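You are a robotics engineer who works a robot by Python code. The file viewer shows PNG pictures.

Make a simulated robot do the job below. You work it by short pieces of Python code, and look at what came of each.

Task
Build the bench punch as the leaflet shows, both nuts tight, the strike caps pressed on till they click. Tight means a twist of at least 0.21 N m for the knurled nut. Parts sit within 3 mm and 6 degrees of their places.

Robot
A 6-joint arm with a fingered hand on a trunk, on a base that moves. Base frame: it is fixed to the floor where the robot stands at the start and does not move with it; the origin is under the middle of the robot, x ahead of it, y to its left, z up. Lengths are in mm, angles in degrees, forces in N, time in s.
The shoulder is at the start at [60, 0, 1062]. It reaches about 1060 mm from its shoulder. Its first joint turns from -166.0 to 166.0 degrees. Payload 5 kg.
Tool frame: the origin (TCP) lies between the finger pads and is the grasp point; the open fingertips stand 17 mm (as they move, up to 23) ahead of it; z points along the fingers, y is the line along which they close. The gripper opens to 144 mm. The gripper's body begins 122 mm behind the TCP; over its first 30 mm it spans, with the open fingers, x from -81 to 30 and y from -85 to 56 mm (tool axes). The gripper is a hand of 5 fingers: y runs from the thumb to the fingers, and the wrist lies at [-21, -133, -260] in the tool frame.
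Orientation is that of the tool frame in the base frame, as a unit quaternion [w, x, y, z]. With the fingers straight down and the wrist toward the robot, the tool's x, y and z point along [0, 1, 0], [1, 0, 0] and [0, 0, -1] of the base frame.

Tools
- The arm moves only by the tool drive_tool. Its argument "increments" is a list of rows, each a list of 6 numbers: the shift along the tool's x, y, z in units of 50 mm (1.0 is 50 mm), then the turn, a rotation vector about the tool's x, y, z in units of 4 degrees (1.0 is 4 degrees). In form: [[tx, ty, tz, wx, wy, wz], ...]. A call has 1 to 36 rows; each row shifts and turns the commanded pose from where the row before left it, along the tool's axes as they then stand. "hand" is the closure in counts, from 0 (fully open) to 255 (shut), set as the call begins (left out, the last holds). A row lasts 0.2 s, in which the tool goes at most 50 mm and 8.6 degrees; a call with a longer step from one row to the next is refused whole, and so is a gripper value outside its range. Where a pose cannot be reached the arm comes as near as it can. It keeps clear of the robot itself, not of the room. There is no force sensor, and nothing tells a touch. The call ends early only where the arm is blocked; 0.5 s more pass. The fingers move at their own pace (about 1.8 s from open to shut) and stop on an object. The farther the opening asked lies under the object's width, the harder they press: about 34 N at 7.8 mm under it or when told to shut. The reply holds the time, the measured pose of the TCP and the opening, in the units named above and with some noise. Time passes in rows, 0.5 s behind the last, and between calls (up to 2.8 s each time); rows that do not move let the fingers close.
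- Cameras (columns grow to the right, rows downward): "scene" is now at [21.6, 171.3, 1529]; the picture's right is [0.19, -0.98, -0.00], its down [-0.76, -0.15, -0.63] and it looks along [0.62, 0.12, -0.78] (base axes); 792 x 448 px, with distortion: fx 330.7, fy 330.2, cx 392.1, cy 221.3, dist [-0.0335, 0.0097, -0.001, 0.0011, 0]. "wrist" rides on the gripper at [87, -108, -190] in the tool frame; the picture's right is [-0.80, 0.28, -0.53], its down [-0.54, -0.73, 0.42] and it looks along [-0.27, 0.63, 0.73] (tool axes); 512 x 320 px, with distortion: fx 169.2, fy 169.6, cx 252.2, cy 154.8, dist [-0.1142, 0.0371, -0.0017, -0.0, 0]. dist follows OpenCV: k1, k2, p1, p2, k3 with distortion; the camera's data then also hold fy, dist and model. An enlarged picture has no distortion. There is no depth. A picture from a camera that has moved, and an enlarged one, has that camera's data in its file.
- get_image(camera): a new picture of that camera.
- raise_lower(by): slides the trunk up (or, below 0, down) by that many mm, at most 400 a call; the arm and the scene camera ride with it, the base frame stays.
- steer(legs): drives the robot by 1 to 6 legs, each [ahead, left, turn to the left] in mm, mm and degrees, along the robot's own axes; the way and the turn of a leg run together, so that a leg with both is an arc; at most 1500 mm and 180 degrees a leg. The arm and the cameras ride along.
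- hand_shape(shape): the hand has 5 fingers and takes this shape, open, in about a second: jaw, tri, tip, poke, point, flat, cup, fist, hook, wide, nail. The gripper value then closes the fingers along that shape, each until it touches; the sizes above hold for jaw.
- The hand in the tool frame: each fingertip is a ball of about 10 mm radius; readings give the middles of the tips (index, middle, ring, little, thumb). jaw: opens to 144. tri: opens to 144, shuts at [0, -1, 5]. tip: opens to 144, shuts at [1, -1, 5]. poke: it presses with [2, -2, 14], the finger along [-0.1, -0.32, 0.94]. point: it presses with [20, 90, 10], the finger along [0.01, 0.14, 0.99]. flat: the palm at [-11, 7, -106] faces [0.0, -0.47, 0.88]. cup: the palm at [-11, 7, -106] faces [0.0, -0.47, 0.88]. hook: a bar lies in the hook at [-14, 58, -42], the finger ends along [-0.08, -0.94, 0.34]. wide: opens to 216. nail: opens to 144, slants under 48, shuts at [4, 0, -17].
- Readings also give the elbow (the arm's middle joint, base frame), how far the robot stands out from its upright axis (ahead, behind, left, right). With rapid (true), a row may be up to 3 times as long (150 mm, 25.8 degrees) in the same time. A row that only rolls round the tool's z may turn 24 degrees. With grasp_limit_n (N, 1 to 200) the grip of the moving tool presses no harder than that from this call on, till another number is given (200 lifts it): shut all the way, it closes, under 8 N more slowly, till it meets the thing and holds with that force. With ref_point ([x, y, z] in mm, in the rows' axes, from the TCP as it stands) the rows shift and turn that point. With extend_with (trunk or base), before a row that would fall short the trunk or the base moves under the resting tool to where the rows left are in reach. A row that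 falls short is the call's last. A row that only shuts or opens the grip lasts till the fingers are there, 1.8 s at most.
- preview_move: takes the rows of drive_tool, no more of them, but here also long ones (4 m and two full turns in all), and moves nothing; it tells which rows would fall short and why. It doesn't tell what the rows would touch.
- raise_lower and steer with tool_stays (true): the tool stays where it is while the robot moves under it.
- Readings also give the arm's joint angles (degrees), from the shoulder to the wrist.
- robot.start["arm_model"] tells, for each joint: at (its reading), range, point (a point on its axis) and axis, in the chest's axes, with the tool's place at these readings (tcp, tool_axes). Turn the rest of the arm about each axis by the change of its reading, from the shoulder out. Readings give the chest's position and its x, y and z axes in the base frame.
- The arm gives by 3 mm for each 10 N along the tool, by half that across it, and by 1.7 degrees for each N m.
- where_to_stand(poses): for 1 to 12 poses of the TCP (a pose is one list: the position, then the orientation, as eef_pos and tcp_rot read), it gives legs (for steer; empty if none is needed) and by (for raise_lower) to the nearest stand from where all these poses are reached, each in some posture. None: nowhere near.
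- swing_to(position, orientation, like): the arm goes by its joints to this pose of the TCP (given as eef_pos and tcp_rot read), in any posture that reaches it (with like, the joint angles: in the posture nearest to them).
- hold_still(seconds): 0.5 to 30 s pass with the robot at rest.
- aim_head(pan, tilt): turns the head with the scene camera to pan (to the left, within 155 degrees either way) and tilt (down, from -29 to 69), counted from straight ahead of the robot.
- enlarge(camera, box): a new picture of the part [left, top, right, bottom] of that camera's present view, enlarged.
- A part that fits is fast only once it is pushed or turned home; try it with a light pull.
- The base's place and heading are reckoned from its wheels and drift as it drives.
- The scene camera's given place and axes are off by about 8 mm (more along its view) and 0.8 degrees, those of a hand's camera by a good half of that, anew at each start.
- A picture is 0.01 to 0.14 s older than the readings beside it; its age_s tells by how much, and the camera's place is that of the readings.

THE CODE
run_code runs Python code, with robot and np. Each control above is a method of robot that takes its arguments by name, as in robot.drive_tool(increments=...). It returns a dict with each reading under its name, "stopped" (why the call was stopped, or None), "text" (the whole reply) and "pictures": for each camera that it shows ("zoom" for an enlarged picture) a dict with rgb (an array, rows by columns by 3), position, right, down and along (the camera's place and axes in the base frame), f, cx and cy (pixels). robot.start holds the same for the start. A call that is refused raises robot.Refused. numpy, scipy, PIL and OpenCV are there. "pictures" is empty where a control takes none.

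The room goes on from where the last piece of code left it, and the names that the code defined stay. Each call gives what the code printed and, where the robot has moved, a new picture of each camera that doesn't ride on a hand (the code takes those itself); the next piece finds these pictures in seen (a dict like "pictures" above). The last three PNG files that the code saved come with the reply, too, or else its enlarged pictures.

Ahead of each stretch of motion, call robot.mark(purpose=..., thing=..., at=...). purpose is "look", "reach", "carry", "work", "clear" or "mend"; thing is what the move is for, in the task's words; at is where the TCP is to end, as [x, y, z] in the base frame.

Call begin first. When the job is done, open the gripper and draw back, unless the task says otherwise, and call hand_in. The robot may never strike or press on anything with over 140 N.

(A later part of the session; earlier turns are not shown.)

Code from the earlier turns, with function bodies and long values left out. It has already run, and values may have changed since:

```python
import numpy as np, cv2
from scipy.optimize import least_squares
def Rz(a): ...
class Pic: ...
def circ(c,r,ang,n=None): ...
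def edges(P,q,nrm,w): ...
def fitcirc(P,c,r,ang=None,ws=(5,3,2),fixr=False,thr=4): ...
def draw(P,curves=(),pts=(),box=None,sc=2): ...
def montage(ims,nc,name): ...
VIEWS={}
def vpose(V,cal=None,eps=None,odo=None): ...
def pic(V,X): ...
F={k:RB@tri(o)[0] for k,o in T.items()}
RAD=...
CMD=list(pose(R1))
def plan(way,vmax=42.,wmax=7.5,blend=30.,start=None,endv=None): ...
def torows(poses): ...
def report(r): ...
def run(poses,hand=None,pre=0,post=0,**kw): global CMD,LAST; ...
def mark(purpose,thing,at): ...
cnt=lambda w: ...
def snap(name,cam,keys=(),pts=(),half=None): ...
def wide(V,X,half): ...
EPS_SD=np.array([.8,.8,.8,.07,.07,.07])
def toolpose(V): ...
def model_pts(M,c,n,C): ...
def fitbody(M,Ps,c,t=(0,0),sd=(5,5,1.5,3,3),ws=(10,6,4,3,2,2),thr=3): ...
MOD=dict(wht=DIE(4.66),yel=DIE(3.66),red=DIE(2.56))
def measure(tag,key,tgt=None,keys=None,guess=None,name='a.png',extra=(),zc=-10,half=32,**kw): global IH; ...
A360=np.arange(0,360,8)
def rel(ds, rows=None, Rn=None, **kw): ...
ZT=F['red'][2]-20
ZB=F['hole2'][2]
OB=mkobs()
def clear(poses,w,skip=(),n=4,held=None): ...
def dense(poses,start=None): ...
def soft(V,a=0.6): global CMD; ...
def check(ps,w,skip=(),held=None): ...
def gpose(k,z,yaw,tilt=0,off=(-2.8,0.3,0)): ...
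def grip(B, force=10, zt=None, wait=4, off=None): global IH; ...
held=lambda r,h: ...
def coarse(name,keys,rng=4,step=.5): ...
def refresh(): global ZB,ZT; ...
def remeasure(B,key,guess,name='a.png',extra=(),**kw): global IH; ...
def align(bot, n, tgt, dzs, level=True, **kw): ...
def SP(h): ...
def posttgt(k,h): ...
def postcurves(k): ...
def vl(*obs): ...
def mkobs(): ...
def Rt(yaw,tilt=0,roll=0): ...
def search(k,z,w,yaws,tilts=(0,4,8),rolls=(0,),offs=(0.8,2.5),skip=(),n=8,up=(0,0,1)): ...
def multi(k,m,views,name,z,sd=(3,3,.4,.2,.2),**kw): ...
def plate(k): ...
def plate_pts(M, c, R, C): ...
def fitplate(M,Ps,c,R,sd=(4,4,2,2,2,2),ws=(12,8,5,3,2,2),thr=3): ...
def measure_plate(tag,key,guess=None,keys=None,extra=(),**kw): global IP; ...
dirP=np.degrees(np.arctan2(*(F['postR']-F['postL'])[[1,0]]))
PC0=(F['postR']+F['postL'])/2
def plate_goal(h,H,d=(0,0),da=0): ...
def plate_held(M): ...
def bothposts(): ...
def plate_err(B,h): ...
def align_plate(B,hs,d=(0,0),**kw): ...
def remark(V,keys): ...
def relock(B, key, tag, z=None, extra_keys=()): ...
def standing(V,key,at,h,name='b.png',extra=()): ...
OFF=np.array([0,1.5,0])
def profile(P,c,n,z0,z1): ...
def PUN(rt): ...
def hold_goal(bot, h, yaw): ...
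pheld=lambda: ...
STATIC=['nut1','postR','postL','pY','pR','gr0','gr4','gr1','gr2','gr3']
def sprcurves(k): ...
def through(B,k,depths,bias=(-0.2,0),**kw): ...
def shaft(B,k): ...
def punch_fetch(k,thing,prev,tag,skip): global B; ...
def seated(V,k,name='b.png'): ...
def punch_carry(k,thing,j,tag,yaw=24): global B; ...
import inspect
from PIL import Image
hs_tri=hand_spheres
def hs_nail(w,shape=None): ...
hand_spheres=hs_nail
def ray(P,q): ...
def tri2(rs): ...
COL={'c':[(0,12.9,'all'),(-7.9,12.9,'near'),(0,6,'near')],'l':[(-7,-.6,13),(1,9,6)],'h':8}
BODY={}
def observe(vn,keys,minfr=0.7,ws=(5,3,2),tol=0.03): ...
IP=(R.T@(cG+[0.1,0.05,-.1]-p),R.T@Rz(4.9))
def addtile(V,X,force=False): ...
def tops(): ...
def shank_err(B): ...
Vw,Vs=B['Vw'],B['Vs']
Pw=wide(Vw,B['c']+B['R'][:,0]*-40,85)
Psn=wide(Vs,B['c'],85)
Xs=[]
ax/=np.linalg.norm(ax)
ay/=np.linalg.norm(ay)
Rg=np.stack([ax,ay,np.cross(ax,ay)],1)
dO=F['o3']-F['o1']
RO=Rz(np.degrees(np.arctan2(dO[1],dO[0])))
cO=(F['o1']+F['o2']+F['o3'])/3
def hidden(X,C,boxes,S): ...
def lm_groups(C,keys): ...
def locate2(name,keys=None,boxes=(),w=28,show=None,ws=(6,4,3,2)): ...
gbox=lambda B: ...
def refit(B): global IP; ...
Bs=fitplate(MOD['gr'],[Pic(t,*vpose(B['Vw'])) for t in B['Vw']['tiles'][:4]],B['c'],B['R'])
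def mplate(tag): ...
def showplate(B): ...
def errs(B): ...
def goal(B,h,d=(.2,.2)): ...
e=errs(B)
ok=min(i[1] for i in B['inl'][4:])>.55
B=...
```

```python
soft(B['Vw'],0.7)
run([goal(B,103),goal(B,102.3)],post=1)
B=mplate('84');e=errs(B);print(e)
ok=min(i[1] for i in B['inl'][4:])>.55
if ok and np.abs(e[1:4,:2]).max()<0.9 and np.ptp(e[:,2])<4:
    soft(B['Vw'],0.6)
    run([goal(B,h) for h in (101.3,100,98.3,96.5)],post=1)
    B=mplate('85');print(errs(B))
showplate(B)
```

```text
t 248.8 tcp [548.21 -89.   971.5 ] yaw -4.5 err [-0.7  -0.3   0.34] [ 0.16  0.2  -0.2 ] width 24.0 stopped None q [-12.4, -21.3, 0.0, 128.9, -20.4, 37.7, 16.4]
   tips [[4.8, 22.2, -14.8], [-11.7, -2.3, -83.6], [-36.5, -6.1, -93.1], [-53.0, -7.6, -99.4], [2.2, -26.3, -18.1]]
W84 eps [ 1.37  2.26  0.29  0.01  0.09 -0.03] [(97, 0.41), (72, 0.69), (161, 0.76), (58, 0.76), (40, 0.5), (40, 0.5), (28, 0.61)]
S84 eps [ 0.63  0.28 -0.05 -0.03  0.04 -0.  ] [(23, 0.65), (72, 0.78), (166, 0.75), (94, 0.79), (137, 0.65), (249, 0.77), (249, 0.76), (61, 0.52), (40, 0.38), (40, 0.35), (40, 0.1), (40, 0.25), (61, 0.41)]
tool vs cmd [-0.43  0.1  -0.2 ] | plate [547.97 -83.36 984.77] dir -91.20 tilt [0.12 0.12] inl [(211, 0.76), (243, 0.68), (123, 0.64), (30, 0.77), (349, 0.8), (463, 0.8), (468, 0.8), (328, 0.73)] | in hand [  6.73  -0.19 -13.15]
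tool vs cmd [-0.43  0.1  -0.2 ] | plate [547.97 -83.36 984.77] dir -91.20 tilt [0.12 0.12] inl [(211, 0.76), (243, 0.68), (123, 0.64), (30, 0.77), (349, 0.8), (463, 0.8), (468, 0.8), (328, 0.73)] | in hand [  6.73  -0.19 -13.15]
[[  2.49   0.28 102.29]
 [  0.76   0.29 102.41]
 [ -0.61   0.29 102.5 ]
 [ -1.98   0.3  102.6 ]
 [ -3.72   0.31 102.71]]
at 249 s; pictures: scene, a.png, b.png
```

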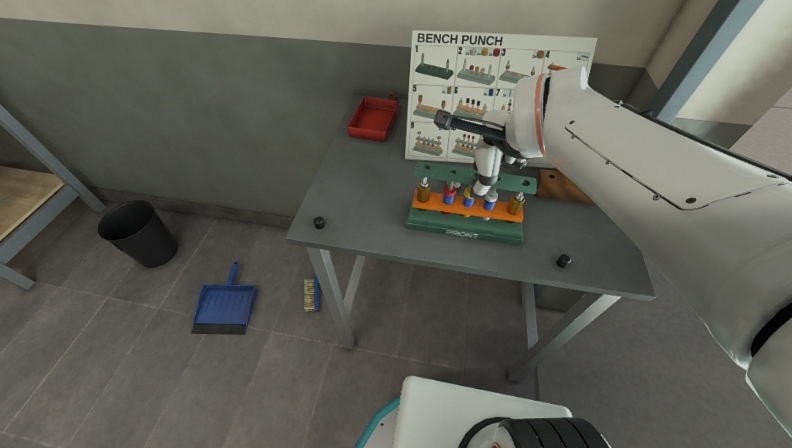

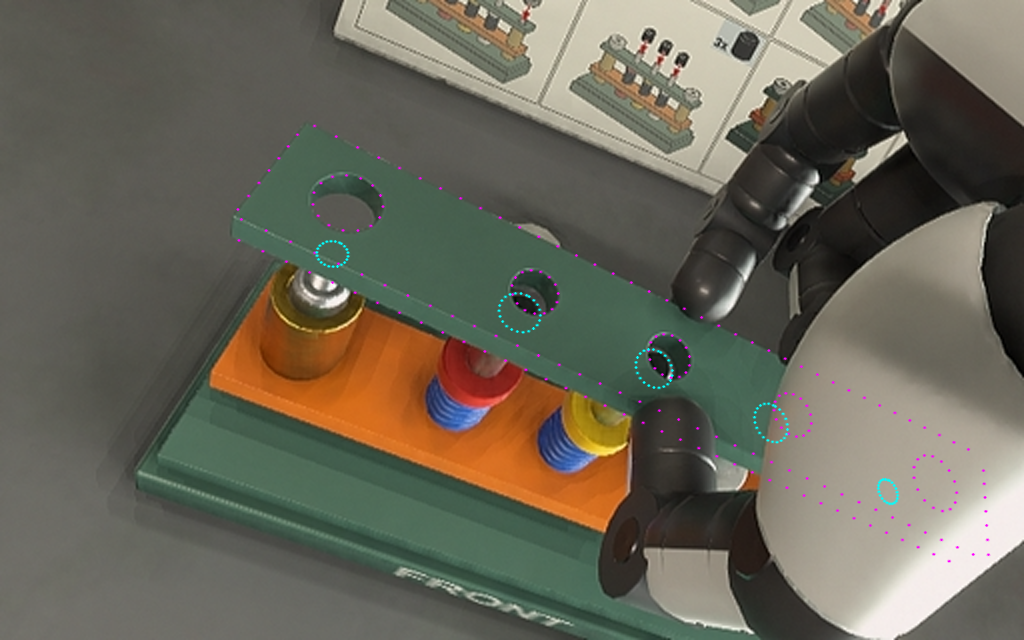

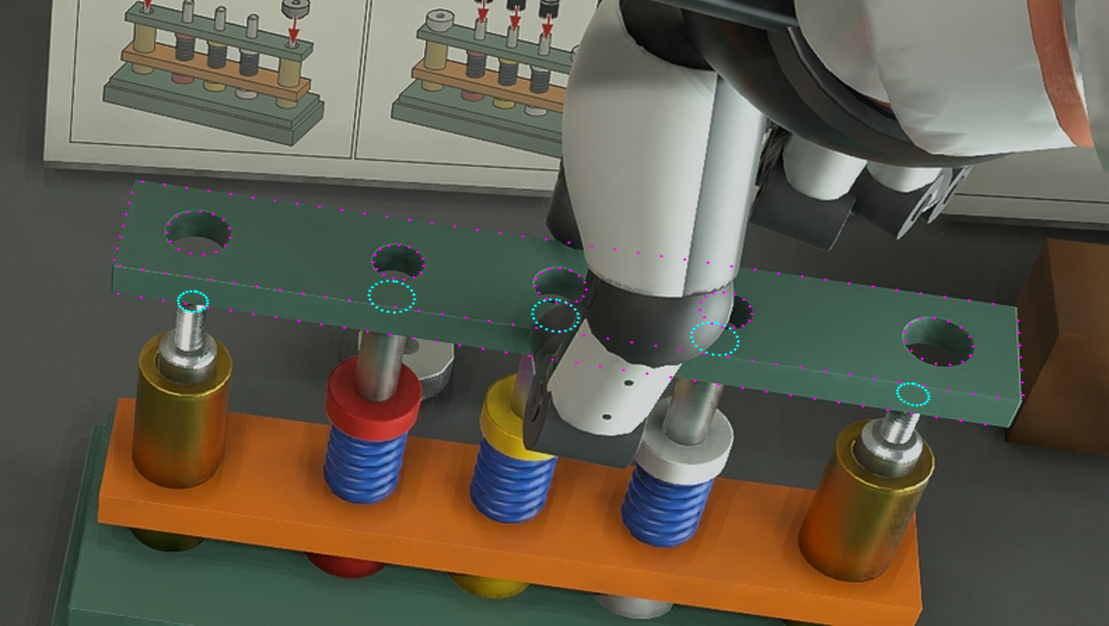

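```python
soft(B['Vw'],0.5)
run(plan([goal(B,101.8)],vmax=4,wmax=1.0),post=1)
B=mplate('85');e=errs(B);print(e)
ok=min(i[1] for i in B['inl'][4:])>.55
if ok and np.abs(e[1:4,:2]).max()<1.1 and np.ptp(e[:,2])<4:
    soft(B['Vw'],0.5)
    run([goal(B,h) for h in (101,99.7,98.2,96.5)],post=1)
    B=mplate('86');print(errs(B))
showplate(B)
```

```text
t 249.9 tcp [548.43 -87.98 969.6 ] yaw -2.4 err [-1.06  0.93 -0.75] [ 0.24 -0.14  0.17] width 24.0 stopped None q [-11.0, -21.2, 0.0, 129.0, -15.7, 36.7, 10.5]
   tips [[4.8, 22.2, -14.8], [-11.7, -2.3, -83.6], [-36.5, -6.1, -93.1], [-53.0, -7.6, -99.4], [2.2, -26.3, -18.1]]
W85 eps [ 0.98  1.09 -0.26 -0.03  0.11 -0.07] [(99, 0.45), (75, 0.71), (163, 0.82), (58, 0.71), (40, 0.53), (40, 0.5), (28, 0.5)]
S85 eps [ 0.63  0.31 -0.16 -0.03  0.03 -0.  ] [(22, 0.73), (72, 0.79), (166, 0.73), (102, 0.79), (125, 0.63), (249, 0.76), (249, 0.75), (61, 0.54), (40, 0.5), (40, 0.45), (40, 0.28), (40, 0.25), (61, 0.43)]
tool vs cmd [0.26 0.2  0.45] | plate [549.19 -83.63 984.17] dir -89.18 tilt [-0.08 -0.  ] inl [(214, 0.78), (239, 0.72), (123, 0.63), (26, 0.77), (350, 0.83), (461, 0.81), (468, 0.8), (329, 0.74)] | in hand [  6.59  -0.05 -12.7 ]
tool vs cmd [0.26 0.2  0.45] | plate [549.19 -83.63 984.17] dir -89.18 tilt [-0.08 -0.  ] inl [(214, 0.78), (239, 0.72), (123, 0.63), (26, 0.77), (350, 0.83), (461, 0.81), (468, 0.8), (329, 0.74)] | in hand [  6.59  -0.05 -12.7 ]
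[[  0.4    0.04 101.91]
 [  0.54   0.04 101.91]
 [  0.64   0.04 101.91]
 [  0.75   0.04 101.91]
 [  0.89   0.04 101.91]]
t 251.0 tcp [548.69 -89.37 964.7 ] yaw -2.4 err [-0.27 -0.53 -0.46] [ 0.18 -0.31  0.25] width 24.0 stopped None q [-11.0, -21.1, 0.0, 129.7, -15.6, 35.7, 10.9]
   tips [[4.8, 22.2, -14.8], [-11.7, -2.3, -83.6], [-36.5, -6.1, -93.1], [-53.0, -7.6, -99.4], [2.9, -25.7, -17.9]]
W86 eps [ 1.02  0.67  1.36 -0.03  0.   -0.05] [(75, 0.68), (49, 0.29), (144, 0.81), (56, 0.71), (40, 0.5), (40, 0.5), (26, 0.62)]
S86 eps [ 0.86 -0.06 -0.06  0.01  0.06  0.  ] [(72, 0.79), (147, 0.76), (80, 0.19), (107, 0.41), (231, 0.72), (231, 0.61), (61, 0.72), (40, 0.55), (40, 0.65), (40, 0.57), (40, 0.62), (61, 0.57)]
tool vs cmd [ 0.1  -0.59  0.82] | plate [548.91 -83.62 978.69] dir -91.12 tilt [-0.33  0.65] inl [(214, 0.78), (238, 0.69), (125, 0.62), (31, 0.65), (349, 0.8), (467, 0.78), (471, 0.78), (328, 0.71)] | in hand [  7.29   0.3  -11.91]
tool vs cmd [ 0.1  -0.59  0.82] | plate [548.91 -83.62 978.69] dir -91.12 tilt [-0.33  0.65] inl [(214, 0.78), (238, 0.69), (125, 0.62), (31, 0.65), (349, 0.8), (467, 0.78), (471, 0.78), (328, 0.71)] | in hand [  7.29   0.3  -11.91]
[[ 3.37 -0.07 95.35]
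 [ 1.72 -0.06 95.95]
 [ 0.41 -0.06 96.42]
 [-0.9  -0.05 96.89]
 [-2.56 -0.04 97.49]]
at 251 s; pictures: scene, a.png, b.png
```

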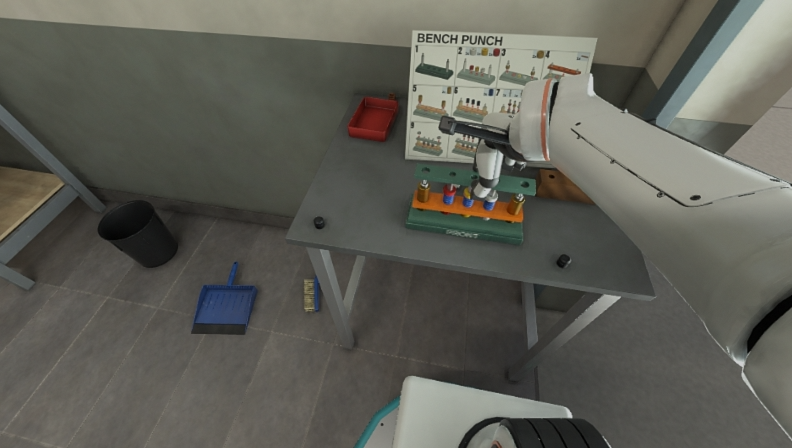

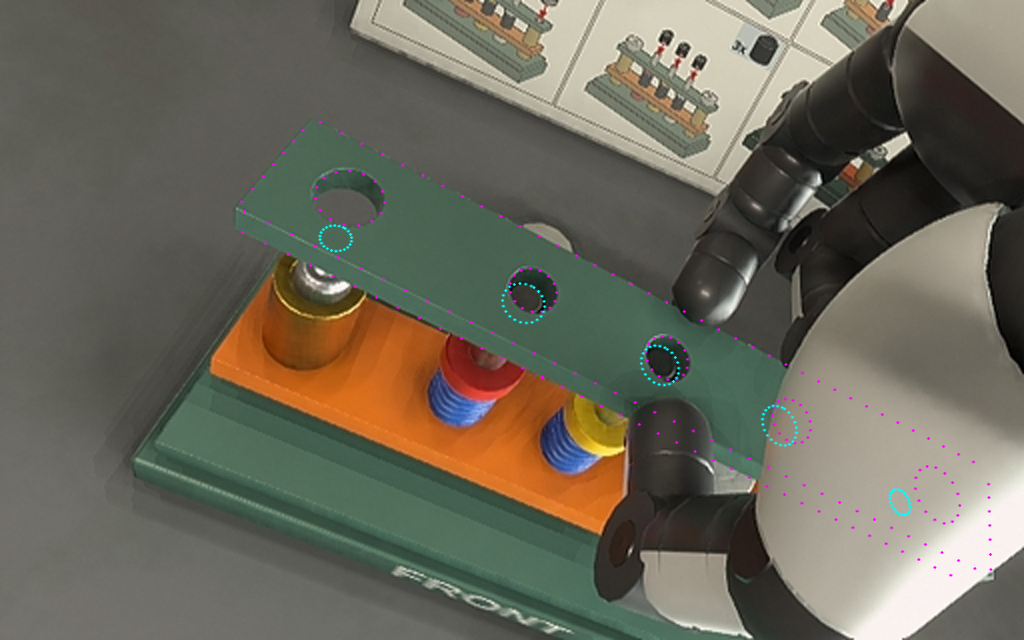

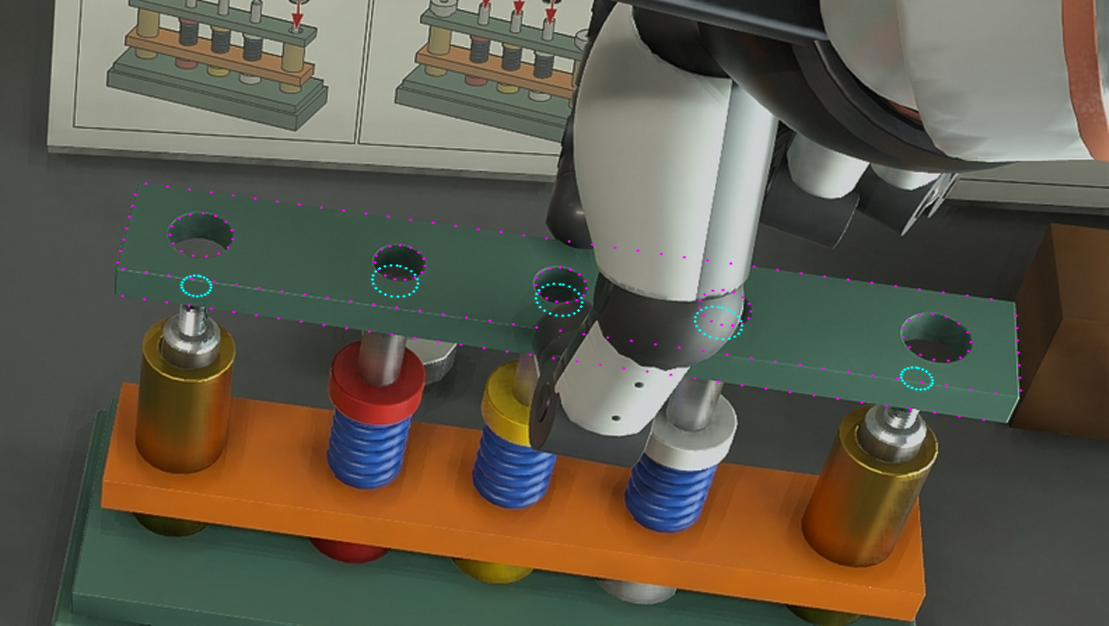

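```python
ims=[]
for k in '123':
    Ps=[pic(V,F['c'+k]) for V in (B['Vs'],B['Vw'])][:(2 if k!='3' else 1)]
    b=fitbody(COL,Ps,F['c'+k],sd=(3,3,3 if k!='3' else .5,.3,.3),ws=(8,5,3,2,2));print(k,b['c']-F['c'+k],b['inl'])
for V in (B['Vw'],B['Vs']):
    for k in '12':
        X=F['T'+k]+[0,0,4];addtile(V,X,True);P=Pic(V['tiles'][-1],*vpose(V));q=P.proj(X)[0];h=14*P.f/((X-P.C)@P.R[:,2])
        ims.append(draw(P,[circ(F['T'+k]+[0,0,1],4.7,A360[::3])],box=(q[0]-h,q[1]-h,q[0]+h,q[1]+h),sc=400/(2*h)))
montage(ims,4,'a.png')
P=wide(B['Vs'],F['c2']-[0,0,10],45);Image.fromarray(draw(P,[np.vstack([model_pts(COL,F['c'+k],np.array([0,0,1.]),P.C)[0][::3] for k in '123'])],sc=1.5)).save('b.png')
```

```text
1 [-0.22 -0.09  0.24] [0.69, 0.54]
2 [-0.74  0.4   0.1 ] [0.49, 0.43]
3 [-0.83  0.    0.16] [0.57]
at 251 s; pictures: a.png, b.png
```

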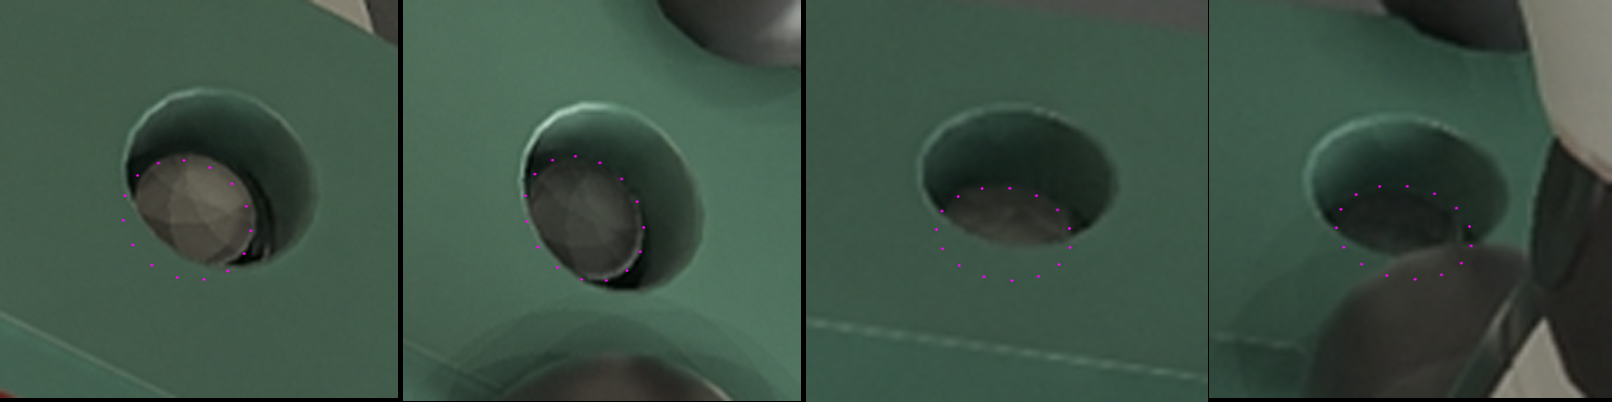

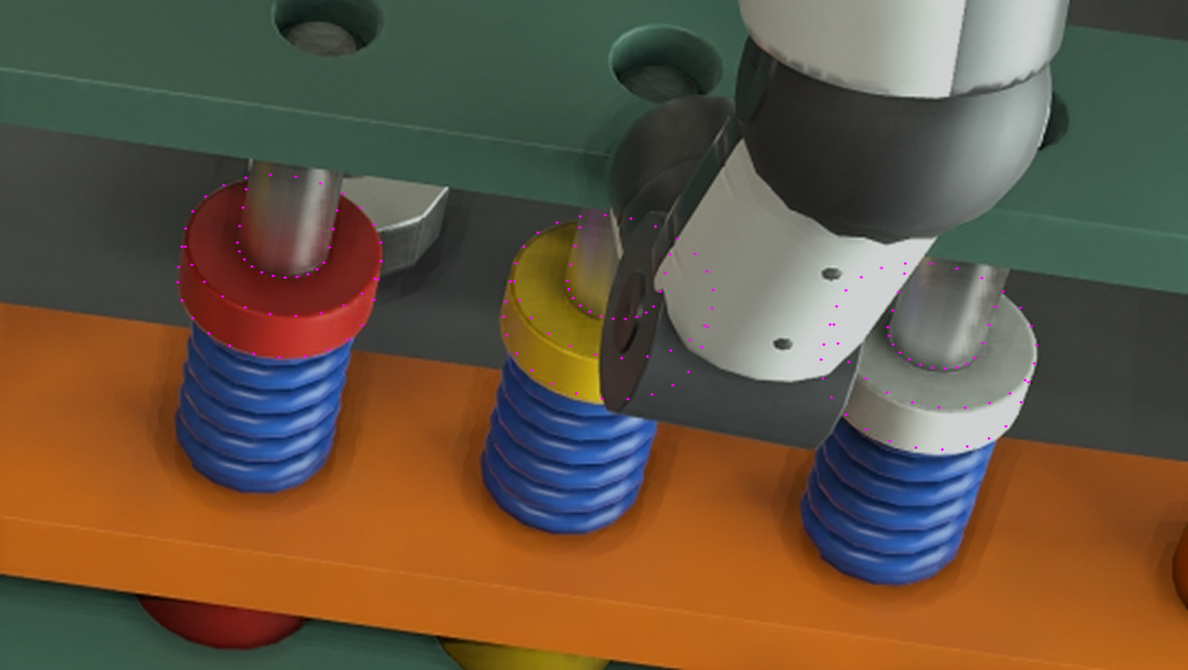

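```python
soft(B['Vw'],0.4)
run([goal(B,h) for h in (94.5,91,87,83,79.5,77.5)],post=1)
B=mplate('87');print(errs(B));showplate(B)
```

```text
t 252.5 tcp [548.93 -88.93 945.7 ] yaw -0.9 err [ 0.19  0.05 -0.81] [-0.05 -0.42 -0.16] width 23.8 stopped None q [-9.9, -20.1, 0.0, 131.7, -11.0, 32.1, 7.2]
   tips [[4.8, 22.2, -14.8], [-11.7, -2.3, -83.6], [-36.5, -6.1, -93.1], [-53.0, -7.6, -99.4], [2.7, -25.9, -16.8]]
W87 eps [ 0.2   0.75  0.79  0.03 -0.02  0.09] [(50, 1.0), (72, 0.82), (16, 0.0), (8, 0.0), (59, 0.83), (50, 0.68), (40, 0.5), (40, 0.68), (20, 0.65)]
S87 eps [ 0.56  0.34 -0.24  0.    0.04 -0.04] [(72, 0.44), (72, 0.72), (72, 0.78), (46, 0.11), (18, 0.0), (31, 0.06), (101, 0.87), (99, 0.73), (61, 0.92), (40, 1.0), (40, 0.85), (40, 0.9), (40, 0.7), (61, 0.67)]
tool vs cmd [ 0.02 -0.32 -0.02] | plate [548.1  -83.42 959.8 ] dir -89.98 tilt [-0.33  0.77] inl [(214, 0.63), (238, 0.66), (117, 0.65), (29, 0.62), (344, 0.72), (445, 0.74), (452, 0.72), (327, 0.69)] | in hand [  7.55  -0.02 -12.46]
tool vs cmd [ 0.02 -0.32 -0.02] | plate [548.1  -83.42 959.8 ] dir -89.98 tilt [-0.33  0.77] inl [(214, 0.63), (238, 0.66), (117, 0.65), (29, 0.62), (344, 0.72), (445, 0.74), (452, 0.72), (327, 0.69)] | in hand [  7.55  -0.02 -12.46]
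[[ 0.68  0.12 76.27]
 [ 0.08  0.12 76.98]
 [-0.4   0.12 77.54]
 [-0.88  0.12 78.1 ]
 [-1.48  0.12 78.8 ]]
at 253 s; pictures: scene, a.png, b.png
```

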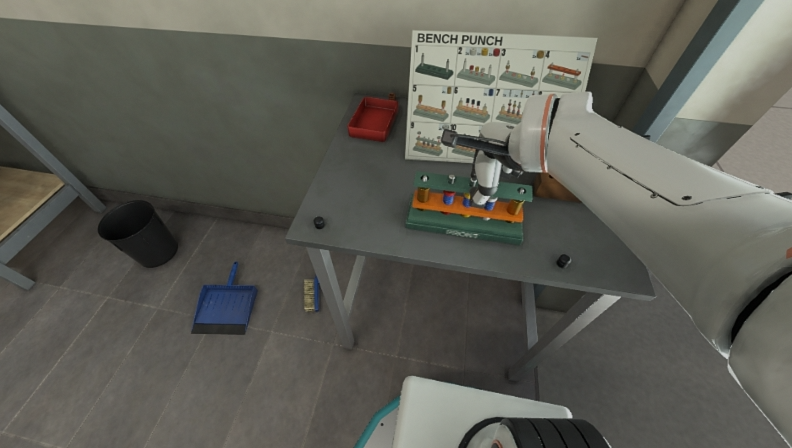

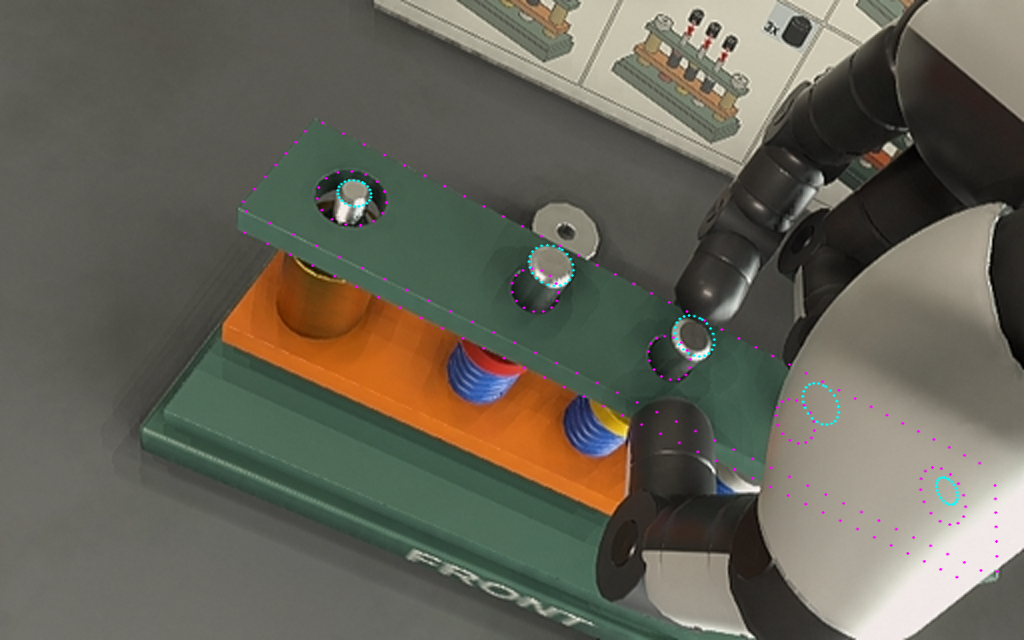

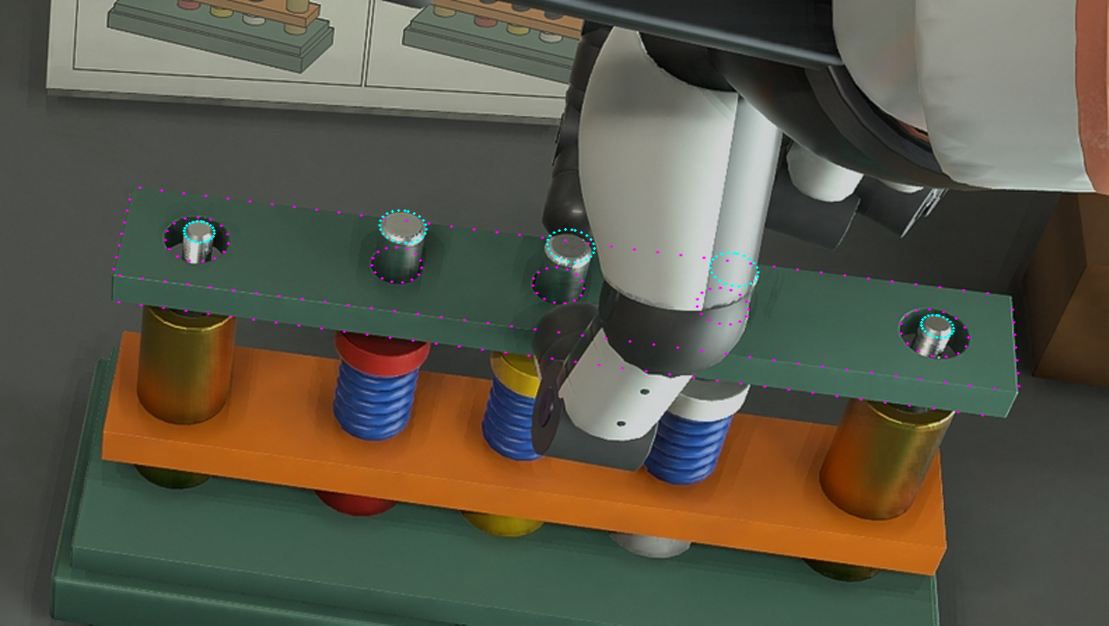

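```python
soft(B['Vw'],0.4)
run([goal(B,h,(0,0)) for h in (76.3,74.8,73,71.3)],post=1)
B=mplate('88');e=errs(B);print(e)
if e[:,2].max()<73:
    run([goal(B,h,(0,0)) for h in (69.5,67.5,66.5)],post=1)
    B=mplate('89');e=errs(B);print(e)
showplate(B)
```

```text
t 253.6 tcp [548.24 -89.36 939.3 ] yaw -0.1 err [-0.75  0.03 -0.89] [-0.08 -0.08  0.08] width 23.8 stopped None q [-8.8, -19.4, 0.0, 131.9, -6.8, 31.4, 2.8]
   tips [[4.8, 22.2, -14.8], [-11.7, -2.3, -83.6], [-36.5, -6.1, -93.1], [-53.0, -7.6, -99.4], [2.7, -25.9, -16.8]]
W88 eps [-0.6   0.55  1.11  0.02 -0.05 -0.1 ] [(72, 1.0), (72, 0.83), (12, 0.25), (12, 0.25), (6, 0.0), (47, 0.81), (47, 0.66), (40, 0.65), (40, 0.78), (15, 0.93)]
S88 eps [ 0.36  0.48 -0.17  0.    0.03 -0.05] [(72, 0.54), (72, 0.76), (72, 0.78), (30, 0.0), (13, 0.0), (12, 0.0), (74, 0.97), (75, 0.71), (61, 0.9), (40, 0.93), (40, 0.82), (40, 0.95), (40, 0.88), (61, 0.8)]
tool vs cmd [-0.39 -0.16  0.03] | plate [547.78 -84.05 953.94] dir -89.37 tilt [0.12 0.04] inl [(200, 0.66), (220, 0.64), (106, 0.58), (27, 0.59), (333, 0.73), (439, 0.72), (450, 0.7), (321, 0.69)] | in hand [  7.36  -0.19 -12.84]
tool vs cmd [-0.39 -0.16  0.03] | plate [547.78 -84.05 953.94] dir -89.37 tilt [0.12 0.04] inl [(200, 0.66), (220, 0.64), (106, 0.58), (27, 0.59), (333, 0.73), (439, 0.72), (450, 0.7), (321, 0.69)] | in hand [  7.36  -0.19 -12.84]
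[[-0.73 -0.38 71.61]
 [-0.77 -0.38 71.64]
 [-0.8  -0.38 71.67]
 [-0.83 -0.38 71.7 ]
 [-0.87 -0.38 71.74]]
t 254.5 tcp [548.87 -89.25 934.7 ] yaw -0.1 err [-0.73 -0.05 -0.32] [-0.22 -0.03  0.03] width 24.1 stopped None q [-8.8, -19.1, 0.0, 132.4, -6.5, 30.4, 3.1]
   tips [[4.8, 22.2, -14.8], [-11.7, -2.3, -83.6], [-36.5, -6.1, -93.1], [-53.0, -7.6, -99.4], [2.9, -26.6, -18.1]]
W89 eps [ 0.04 -0.24  0.29  0.01  0.05 -0.04] [(72, 1.0), (72, 0.76), (125, 0.1), (107, 0.07), (62, 0.03), (189, 0.26), (46, 0.87), (40, 0.5), (40, 0.88), (14, 1.0)]
S89 eps [ 0.02  0.4  -0.25 -0.01  0.   -0.04] [(72, 0.74), (72, 0.86), (72, 0.78), (125, 0.08), (64, 0.09), (28, 0.0), (214, 0.43), (214, 0.22), (57, 0.95), (40, 0.88), (40, 0.6), (40, 0.97), (40, 1.0), (57, 0.95)]
tool vs cmd [-0.07 -0.19 -0.06] | plate [548.77 -83.8  948.7 ] dir -89.37 tilt [0.19 0.05] inl [(202, 0.66), (210, 0.7), (103, 0.58), (26, 0.58), (332, 0.72), (435, 0.75), (441, 0.73), (310, 0.7)] | in hand [  7.47  -0.13 -12.84]
tool vs cmd [-0.07 -0.19 -0.06] | plate [548.77 -83.8  948.7 ] dir -89.37 tilt [0.19 0.05] inl [(202, 0.66), (210, 0.7), (103, 0.58), (26, 0.58), (332, 0.72), (435, 0.75), (441, 0.73), (310, 0.7)] | in hand [  7.47  -0.13 -12.84]
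[[ 0.24 -0.13 66.35]
 [ 0.2  -0.13 66.4 ]
 [ 0.17 -0.13 66.44]
 [ 0.14 -0.13 66.47]
 [ 0.1  -0.13 66.52]]
at 255 s; pictures: scene, a.png, b.png
```

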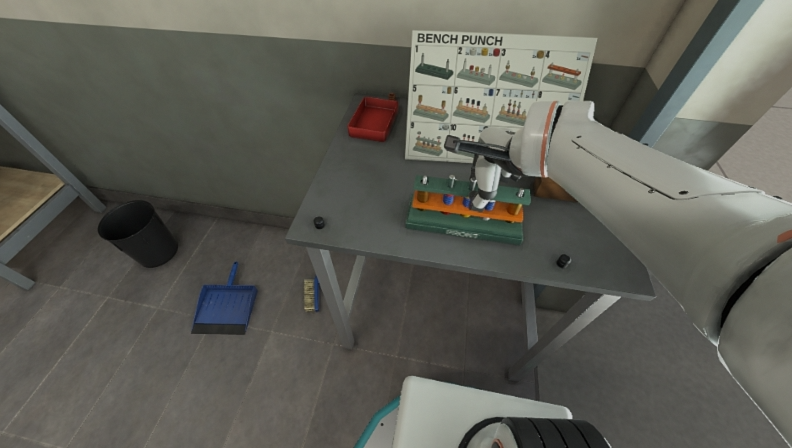

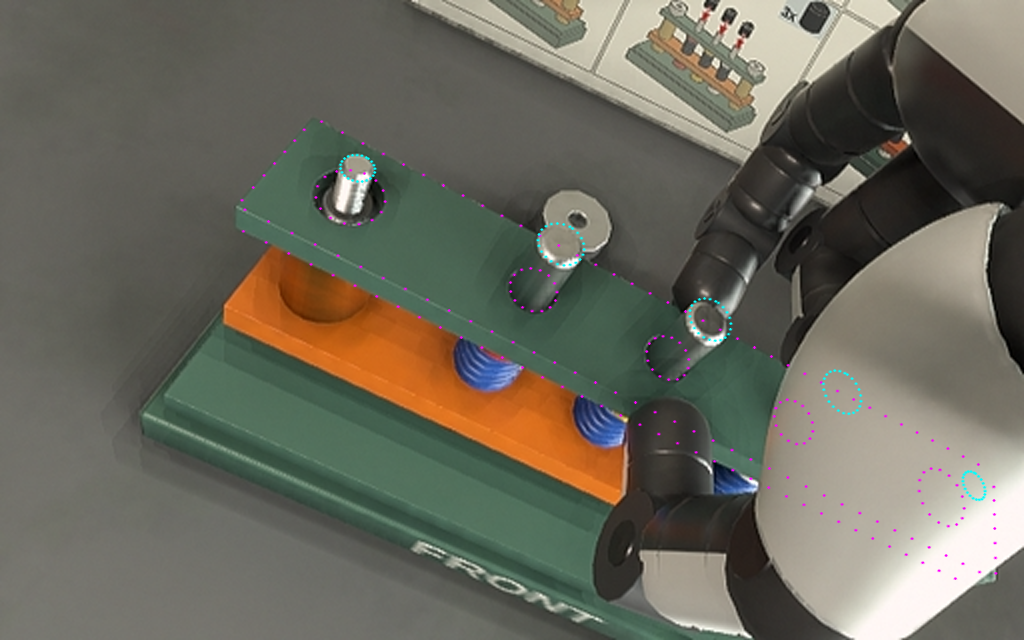

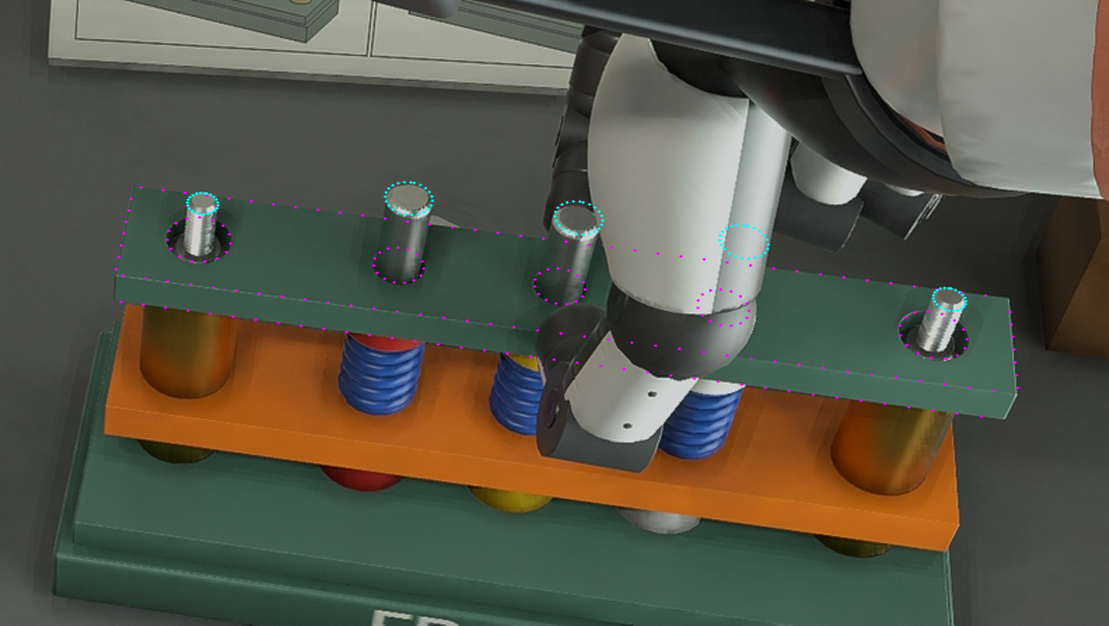

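```python
hand_spheres=hs_tri
OB['grIn']=('box',np.r_[PC0[:2],ZB+71.6],np.array([115,17,5.]),Rz(dirP))
ZG=ZB+76.5
print(OB['nut1'],OB['leaf'])
search('nut1',ZT+17,38,range(-90,100,10),tilts=(0,),offs=(1.5,),n=19)
for post in ('postL','postR'):
    out=[]
    for yaw in range(-120,121,10):
        R=Rt(yaw);g=np.r_[F[post][:2],ZG+16+1]-R@np.array([0,1.5,0])
        c1=clear([(g,R)],21,skip=[post,post+'s','grIn','lL','lR'],n=1)[0];c2=clear([(g,R)],33,skip=[post,post+'s','grIn','lL','lR'],n=1)[0]
        out.append((yaw,c1[1],c2[1],c2[0]))
    print(post,out)
```

```text
('cyl', array([648.95, -52.56]), 16, np.float64(842.3647883126349), np.float64(858.4110578596558)) ('box', array([ 823.04, -119.33,  979.56]), array([211, 150,   2]), array([[-0.09,  0.5 ,  0.86],
       [ 1.  ,  0.05,  0.07],
       [-0.01,  0.87, -0.5 ]]))
(80, 0, 0, 1.5, [('base', 40.5), ('leaf', 48.6), ('grIn', 51.5)])
(90, 0, 0, 1.5, [('base', 36.3), ('leaf', 49.8), ('orIn', 57.8)])
(70, 0, 0, 1.5, [('base', 33.5), ('grIn', 44.1), ('leaf', 49.1)])
(60, 0, 0, 1.5, [('base', 26.6), ('grIn', 36.1), ('orIn', 42.4)])
(-60, 0, 0, 1.5, [('grIn', 20.4), ('base', 20.8), ('P2c', 26.0)])
(50, 0, 0, 1.5, [('base', 20.3), ('grIn', 28.9), ('P2c', 35.2)])
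(-70, 0, 0, 1.5, [('grIn', 18.2), ('P2c', 25.0), ('orIn', 25.7)])
(-50, 0, 0, 1.5, [('base', 15.3), ('grIn', 24.1), ('P2c', 28.1)])
(40, 0, 0, 1.5, [('base', 15.0), ('grIn', 22.7), ('P2c', 28.7)])
(-80, 0, 0, 1.5, [('grIn', 12.2), ('P2c', 18.2), ('P2', 19.9)])
(-40, 0, 0, 1.5, [('base', 10.9), ('grIn', 22.8), ('orIn', 27.4)])
(30, 0, 0, 1.5, [('base', 10.6), ('grIn', 17.7), ('P2c', 23.2)])
(-30, 0, 0, 1.5, [('base', 7.6), ('grIn', 17.7), ('orIn', 23.0)])
(20, 0, 0, 1.5, [('base', 7.4), ('grIn', 14.0), ('P2c', 20.2)])
(-90, 0, 0, 1.5, [('grIn', 7.1), ('P2', 14.5), ('P2c', 14.6)])
(-20, 0, 0, 1.5, [('base', 5.4), ('grIn', 14.0), ('P1c', 19.1)])
(10, 0, 0, 1.5, [('base', 5.3), ('grIn', 11.7), ('orIn', 18.4)])
(-10, 0, 0, 1.5, [('base', 4.3), ('grIn', 11.7), ('P1c', 16.3)])
(0, 0, 0, 1.5, [('base', 4.3), ('grIn', 10.9), ('P1c', 17.1)])
postL [(-120, 4.0, 1.9, 'P1'), (-110, 1.6, -1.8, 'P1'), (-100, 2.0, -2.1, 'P1'), (-90, 5.0, 1.2, 'P1'), (-80, 3.0, -0.9, 'P1'), (-70, 0.6, -3.2, 'P1'), (-60, 1.1, -1.5, 'P1'), (-50, 4.3, 3.3, 'P1'), (-40, 9.4, 9.7, 'P1'), (-30, 14.9, 15.1, 'P1'), (-20, 19.6, 20.2, 'P1'), (-10, 23.2, 24.8, 'P1'), (0, 26.8, 29.2, 'P1c'), (10, 30.1, 33.1, 'P1c'), (20, 30.0, 31.8, 'P1'), (30, 24.9, 25.8, 'P1'), (40, 19.9, 19.7, 'P1'), (50, 15.1, 13.6, 'P1'), (60, 10.7, 7.9, 'P1'), (70, 7.3, 3.0, 'P1'), (80, 5.3, -0.3, 'P1'), (90, 5.1, -0.9, 'P1'), (100, 6.7, 1.5, 'P1'), (110, 9.9, 5.9, 'P1'), (120, 14.1, 11.4, 'P1')]
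postR [(-120, 10.6, 7.7, 'P3'), (-110, 7.2, 2.8, 'P3'), (-100, 5.3, -0.3, 'P3'), (-90, 5.2, -0.7, 'P3'), (-80, 7.0, 1.8, 'P3'), (-70, 10.2, 6.3, 'P3'), (-60, 14.4, 11.8, 'P3'), (-50, 19.2, 17.8, 'P3'), (-40, 24.2, 23.9, 'P3'), (-30, 29.3, 29.3, 'P3'), (-20, 32.8, 33.6, 'P3c'), (-10, 31.7, 34.8, 'P3c'), (0, 28.6, 30.9, 'P3c'), (10, 25.2, 26.9, 'P3'), (20, 22.0, 22.4, 'P3'), (30, 18.1, 18.2, 'P3'), (40, 13.6, 13.0, 'P3'), (50, 8.2, 7.4, 'P3'), (60, 3.9, 1.7, 'P3'), (70, 1.7, -1.8, 'P3'), (80, 2.2, -1.9, 'P3'), (90, 5.2, 1.5, 'P3'), (100, 2.9, -1.1, 'P3'), (110, 0.6, -3.1, 'P3'), (120, 1.2, -1.3, 'P3')]
at 255 s; pictures: none, as the robot has not moved
```

```python
print(OFF)
g,R=gpose('nut1',ZT+17.3,62,off=(-0.5,1.5,0));p,R0=CMD
ps1=plan([(np.r_[p[:2],1000],None),(np.r_[g[:2]+[-8,0],1003],R)],blend=20,vmax=36,wmax=8)
hand_spheres=hs_nail;print(len(ps1),clear(dense(ps1[1:],start=ps1[0]),46,n=4));hand_spheres=hs_tri
ps2=plan([(g+[0,0,60],R),(g+[0,0,8],R)],vmax=30,start=ps1[-1],blend=20)
print(len(ps2),clear(dense(ps2,start=ps1[-1]),144,skip=['nut1']),clear(dense(ps2+[(g,R)],start=ps1[-1]),36,skip=['nut1']),robot.preview_move(increments=torows(ps1+ps2))['text'].split('\n')[0])
mark('clear','green top plate',CMD[0]);rel([[0,0,0]]*2,hand=cnt(46))
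mark('reach','knurled nut',g);run(ps1)
LAST=robot.hand_shape(shape='tri');report(LAST)
ps2=plan([(g+[0,0,60],R),(g,R)],vmax=27,blend=20)
run(ps2,hand=cnt(36),post=2)
STATIC[:]=['postR','postL','cap2']
B=measure('90','nut',guess=F['nut1'],keys=STATIC+['nut1'],zc=-6,half=40,sd=(2,2,.3,.5,.5))
```

```text
[0.  1.5 0. ]
11 [('P2', 16.4), ('grIn', 20.5), ('P3', 21.1), ('P2c', 32.0)]
6 [('base', 4.3), ('orIn', 22.9), ('grIn', 25.5), ('leaf', 28.1)] [('base', 28.0), ('grIn', 37.4), ('orIn', 43.9), ('P2c', 44.3)] every row is in reach
t 256.2 tcp [547.96 -88.63 934.5 ] yaw -0.1 err [-1.65  0.57 -0.52] [-0.22 -0.03  0.03] width 44.3 stopped None q [-8.9, -19.0, 0.0, 132.5, -6.6, 30.3, 3.3]
   tips [[1.7, 32.7, -15.8], [-12.0, -5.5, -66.9], [-36.3, -8.9, -79.9], [-52.1, -11.1, -89.1], [1.4, -33.9, -18.6]]
t 259.0 tcp [ 639.87  -54.02 1000.9 ] yaw 62.3 err [ 0.07 -0.37 -2.1 ] [-0.25  0.26  0.33] width 44.3 stopped None q [-1.5, 8.8, 0.0, 92.8, 14.8, 74.7, -93.6]
   tips [[1.7, 32.7, -15.8], [-12.0, -5.5, -66.9], [-35.8, -10.6, -77.2], [-51.2, -11.5, -87.5], [1.4, -33.9, -18.6]]
t 259.9 tcp [ 639.78  -53.97 1000.9 ] yaw 62.2 err [-0.02 -0.32 -2.1 ] [-0.15  0.21  0.22] width 134.9 stopped None q [-1.5, 8.7, 0.0, 92.8, 14.9, 74.7, -93.5]
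   tips [[11.8, 80.2, 5.3], [-12.4, 75.8, 5.8], [-35.8, -10.6, -77.2], [-51.2, -11.5, -87.5], [1.4, -83.4, 2.3]]
t 262.3 tcp [648.1  -52.94 857.  ] yaw 62.1 err [ 0.3   0.71 -2.66] [-0.15  0.21  0.1 ] width 35.3 stopped None q [-1.5, 16.2, 0.0, 104.0, 28.6, 57.1, -102.1]
   tips [[12.4, 26.8, 4.6], [-11.6, 26.6, 5.1], [-36.2, -9.8, -78.6], [-51.2, -11.5, -87.5], [-0.5, -27.0, 4.7]]
W90 too few features ['nut1']
S90 too few features ['cap2']
tool [647.61 -54.98 857.94] vs cmd [-0.2  -1.33 -1.72] | top [650.34 -50.94 858.59] tilt [0.06 0.52] inl [0.6, 0.33] sd [0.1  0.05 0.13 0.22 0.3 ] | in hand [-0.52  4.85 -0.67]
at 262 s; pictures: scene, a.png
```

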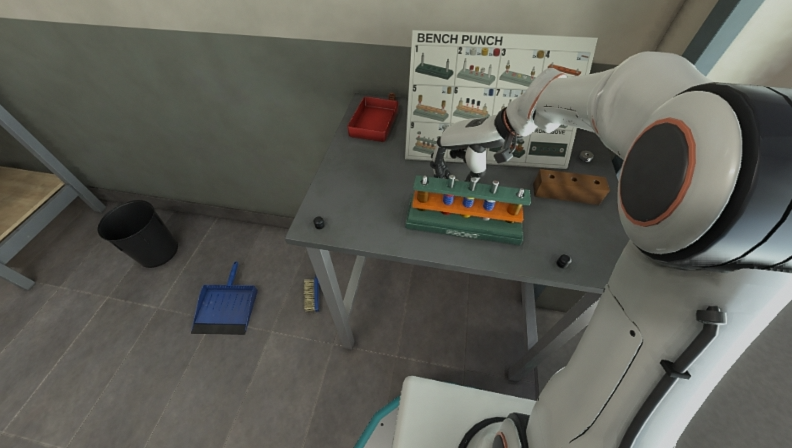

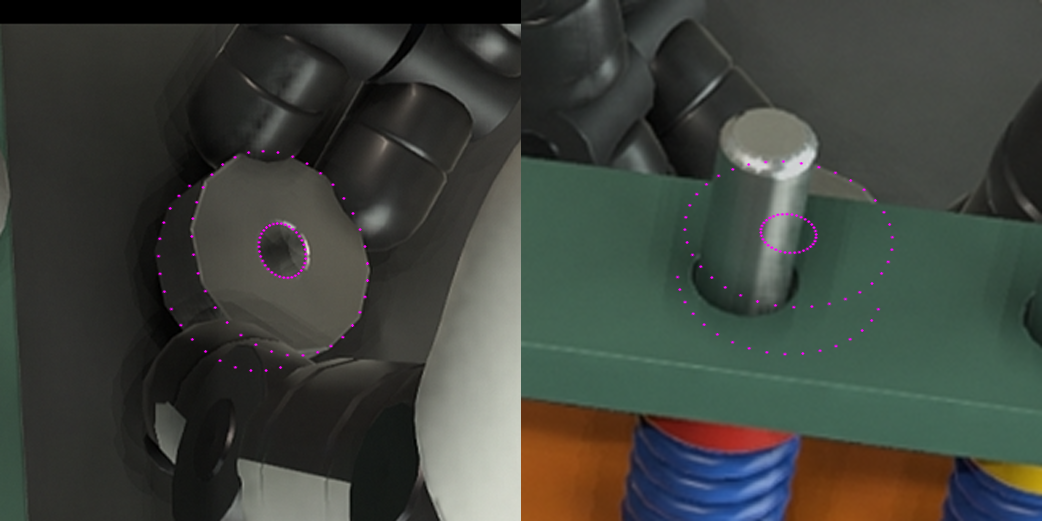

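```python
cGr=np.r_[548.77,-83.8,ZB+76.5];RGr=Rz(-89.37)
TOPM={'c':[(0,6.0,'far'),(1.2,4.7,'all')],'l':[(-20,-1,6.0)],'h':24}
BOXES=lambda:[(cGr-[0,0,5],np.array([115,17,5.]),RGr),(cO-[0,0,6],np.array([115,20,6.]),RO)]
def lm_groups(C,keys):
    G=[]
    for k in keys:
        if k in BODY: G.append((F[k],)+tuple(model_pts(BODY[k],F[k],np.array([0,0,1.]),C)))
        elif k in RAD: G.append((F[k],)+tuple(model_pts({'c':[(0,RAD[k],'all')],'l':[]},F[k],np.array([0,0,1.]),C)))
    for M,c,R,both_ in ((MOD['or'],cO,RO,False),(MOD['gr'],cGr,RGr,True)):
        X,T=plate_pts(M,c,R,C)[:2];Y=(X-c)@R
        m=((np.abs(Y[:,1])>12)&(both_|((C-c)@R[:,1]*Y[:,1]>0)))|(np.abs(Y[:,0])>110)
        for a in np.arange(-120,120,40):
            mm=m&(Y[:,0]>=a)&(Y[:,0]<a+40)
            if mm.sum()>3: G.append((X[mm].mean(0),X[mm],T[mm]))
    return G
Vs,Vw=B['Vs'],B['Vw']
for _ in range(2): locate2('S90',keys=['postR','postL','cap2'],boxes=BOXES(),w=35,ws=(9,6,4,3,2))
for x in (-90,-35,35,90): addtile(Vs,cGr+RGr[:,0]*x,True)
bg=fitplate(MOD['gr'],[Pic(t,*vpose(Vs)) for t in Vs['tiles'][-4:]],cGr,RGr,sd=(2,2,.2,.3,.3,1));print(bg['c']-cGr,np.degrees(bg['R'][:2,2]),np.degrees(np.arctan2(bg['R'][1,0],bg['R'][0,0])),bg['inl'])
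for k in '123':
    b=fitbody(TOPM,[pic(Vs,F['T'+k])],F['T'+k],sd=(3,3,.1,.5,.5),ws=(8,5,3,2,2));print(k,b['c']-F['o'+k],b['t'],b['inl']);F['T'+k]=b['c'];BODY['T'+k]=TOPM
for k in ('postL','postR'): print(k,fitcirc(pic(Vs,F[k]),F[k],4,ws=(5,3,2))[:4],F[k])
STATIC[:]=['postR','postL','cap2','T1','T2','T3']
G=locate2('W90',keys=STATIC+['nut1'],boxes=BOXES(),w=35,ws=(12,9,6,4,3,2))
Pw=Pic(Vw['tiles'][0],*vpose(Vw));b=fitbody(MOD['nut'],[Pw],F['nut1'],sd=(3,3,.05,.1,.1));p,R=toolpose(Vw);print(b['c']-F['nut1'],b['inl'],'tool-cmd',p-CMD[0],'in hand',R.T@(b['c']-p))
P=wide(Vw,F['T2']-[0,0,30],100);Image.fromarray(draw(P,[np.vstack([g[0][::2] for g in G])],sc=2)).save('a.png')
P=wide(Vs,F['T2']-[0,0,30],85);Image.fromarray(draw(P,[np.vstack([g[1][::3] for g in lm_groups(P.C,STATIC)])],sc=1.4)).save('b.png')
```

```text
S90 eps [ 0.31  0.49  0.31 -0.03  0.05 -0.04] [(72, 0.62), (72, 0.72), (72, 0.78), (61, 0.77), (40, 0.72), (40, 0.85), (40, 0.85), (40, 0.72), (61, 0.75), (72, 0.61), (60, 0.67), (60, 0.7), (60, 0.62), (60, 0.67), (72, 0.69)]
S90 eps [ 0.31  0.49  0.31 -0.03  0.05 -0.04] [(72, 0.62), (72, 0.72), (72, 0.78), (61, 0.77), (40, 0.72), (40, 0.85), (40, 0.85), (40, 0.72), (61, 0.75), (72, 0.61), (60, 0.67), (60, 0.7), (60, 0.62), (60, 0.67), (72, 0.69)]
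[ 0.11  0.1  -0.58] [1.45 0.23] -89.59908410754635 [(380, 0.76), (500, 0.79), (497, 0.78), (371, 0.77)]
1 [-0.96  0.16 72.69] [-0.23 -0.26] [0.87]
2 [-0.78  0.2  72.69] [ 0.11 -0.17] [0.76]
3 [-0.64  0.17 72.69] [ 0.63 -0.06] [0.73]
postL (array([547.18,  11.01, 962.15]), np.float64(4.007472685283816), 0.42674872073572556, 0.7333333333333333) [547.25  11.13 962.15]
postR (array([ 549.45, -178.89,  962.22]), np.float64(4.058559911198131), 0.5253541093424502, 0.5777777777777777) [ 549.47 -178.88  962.22]
W90 eps [ 0.32 -0.1  -0.37 -0.02  0.01  0.01] [(72, 0.5), (72, 0.32), (143, 0.34), (143, 0.74), (143, 0.64), (72, 0.14), (38, 0.58), (40, 0.5), (40, 0.5), (40, 0.5), (40, 0.38), (72, 0.44), (60, 0.33), (60, 0.33), (60, 0.33), (60, 0.1)]
[1.54 1.43 0.  ] [0.58] tool-cmd [ 0.09 -1.47 -2.13] in hand [-0.43  4.73 -0.91]
at 262 s; pictures: a.png, b.png
```

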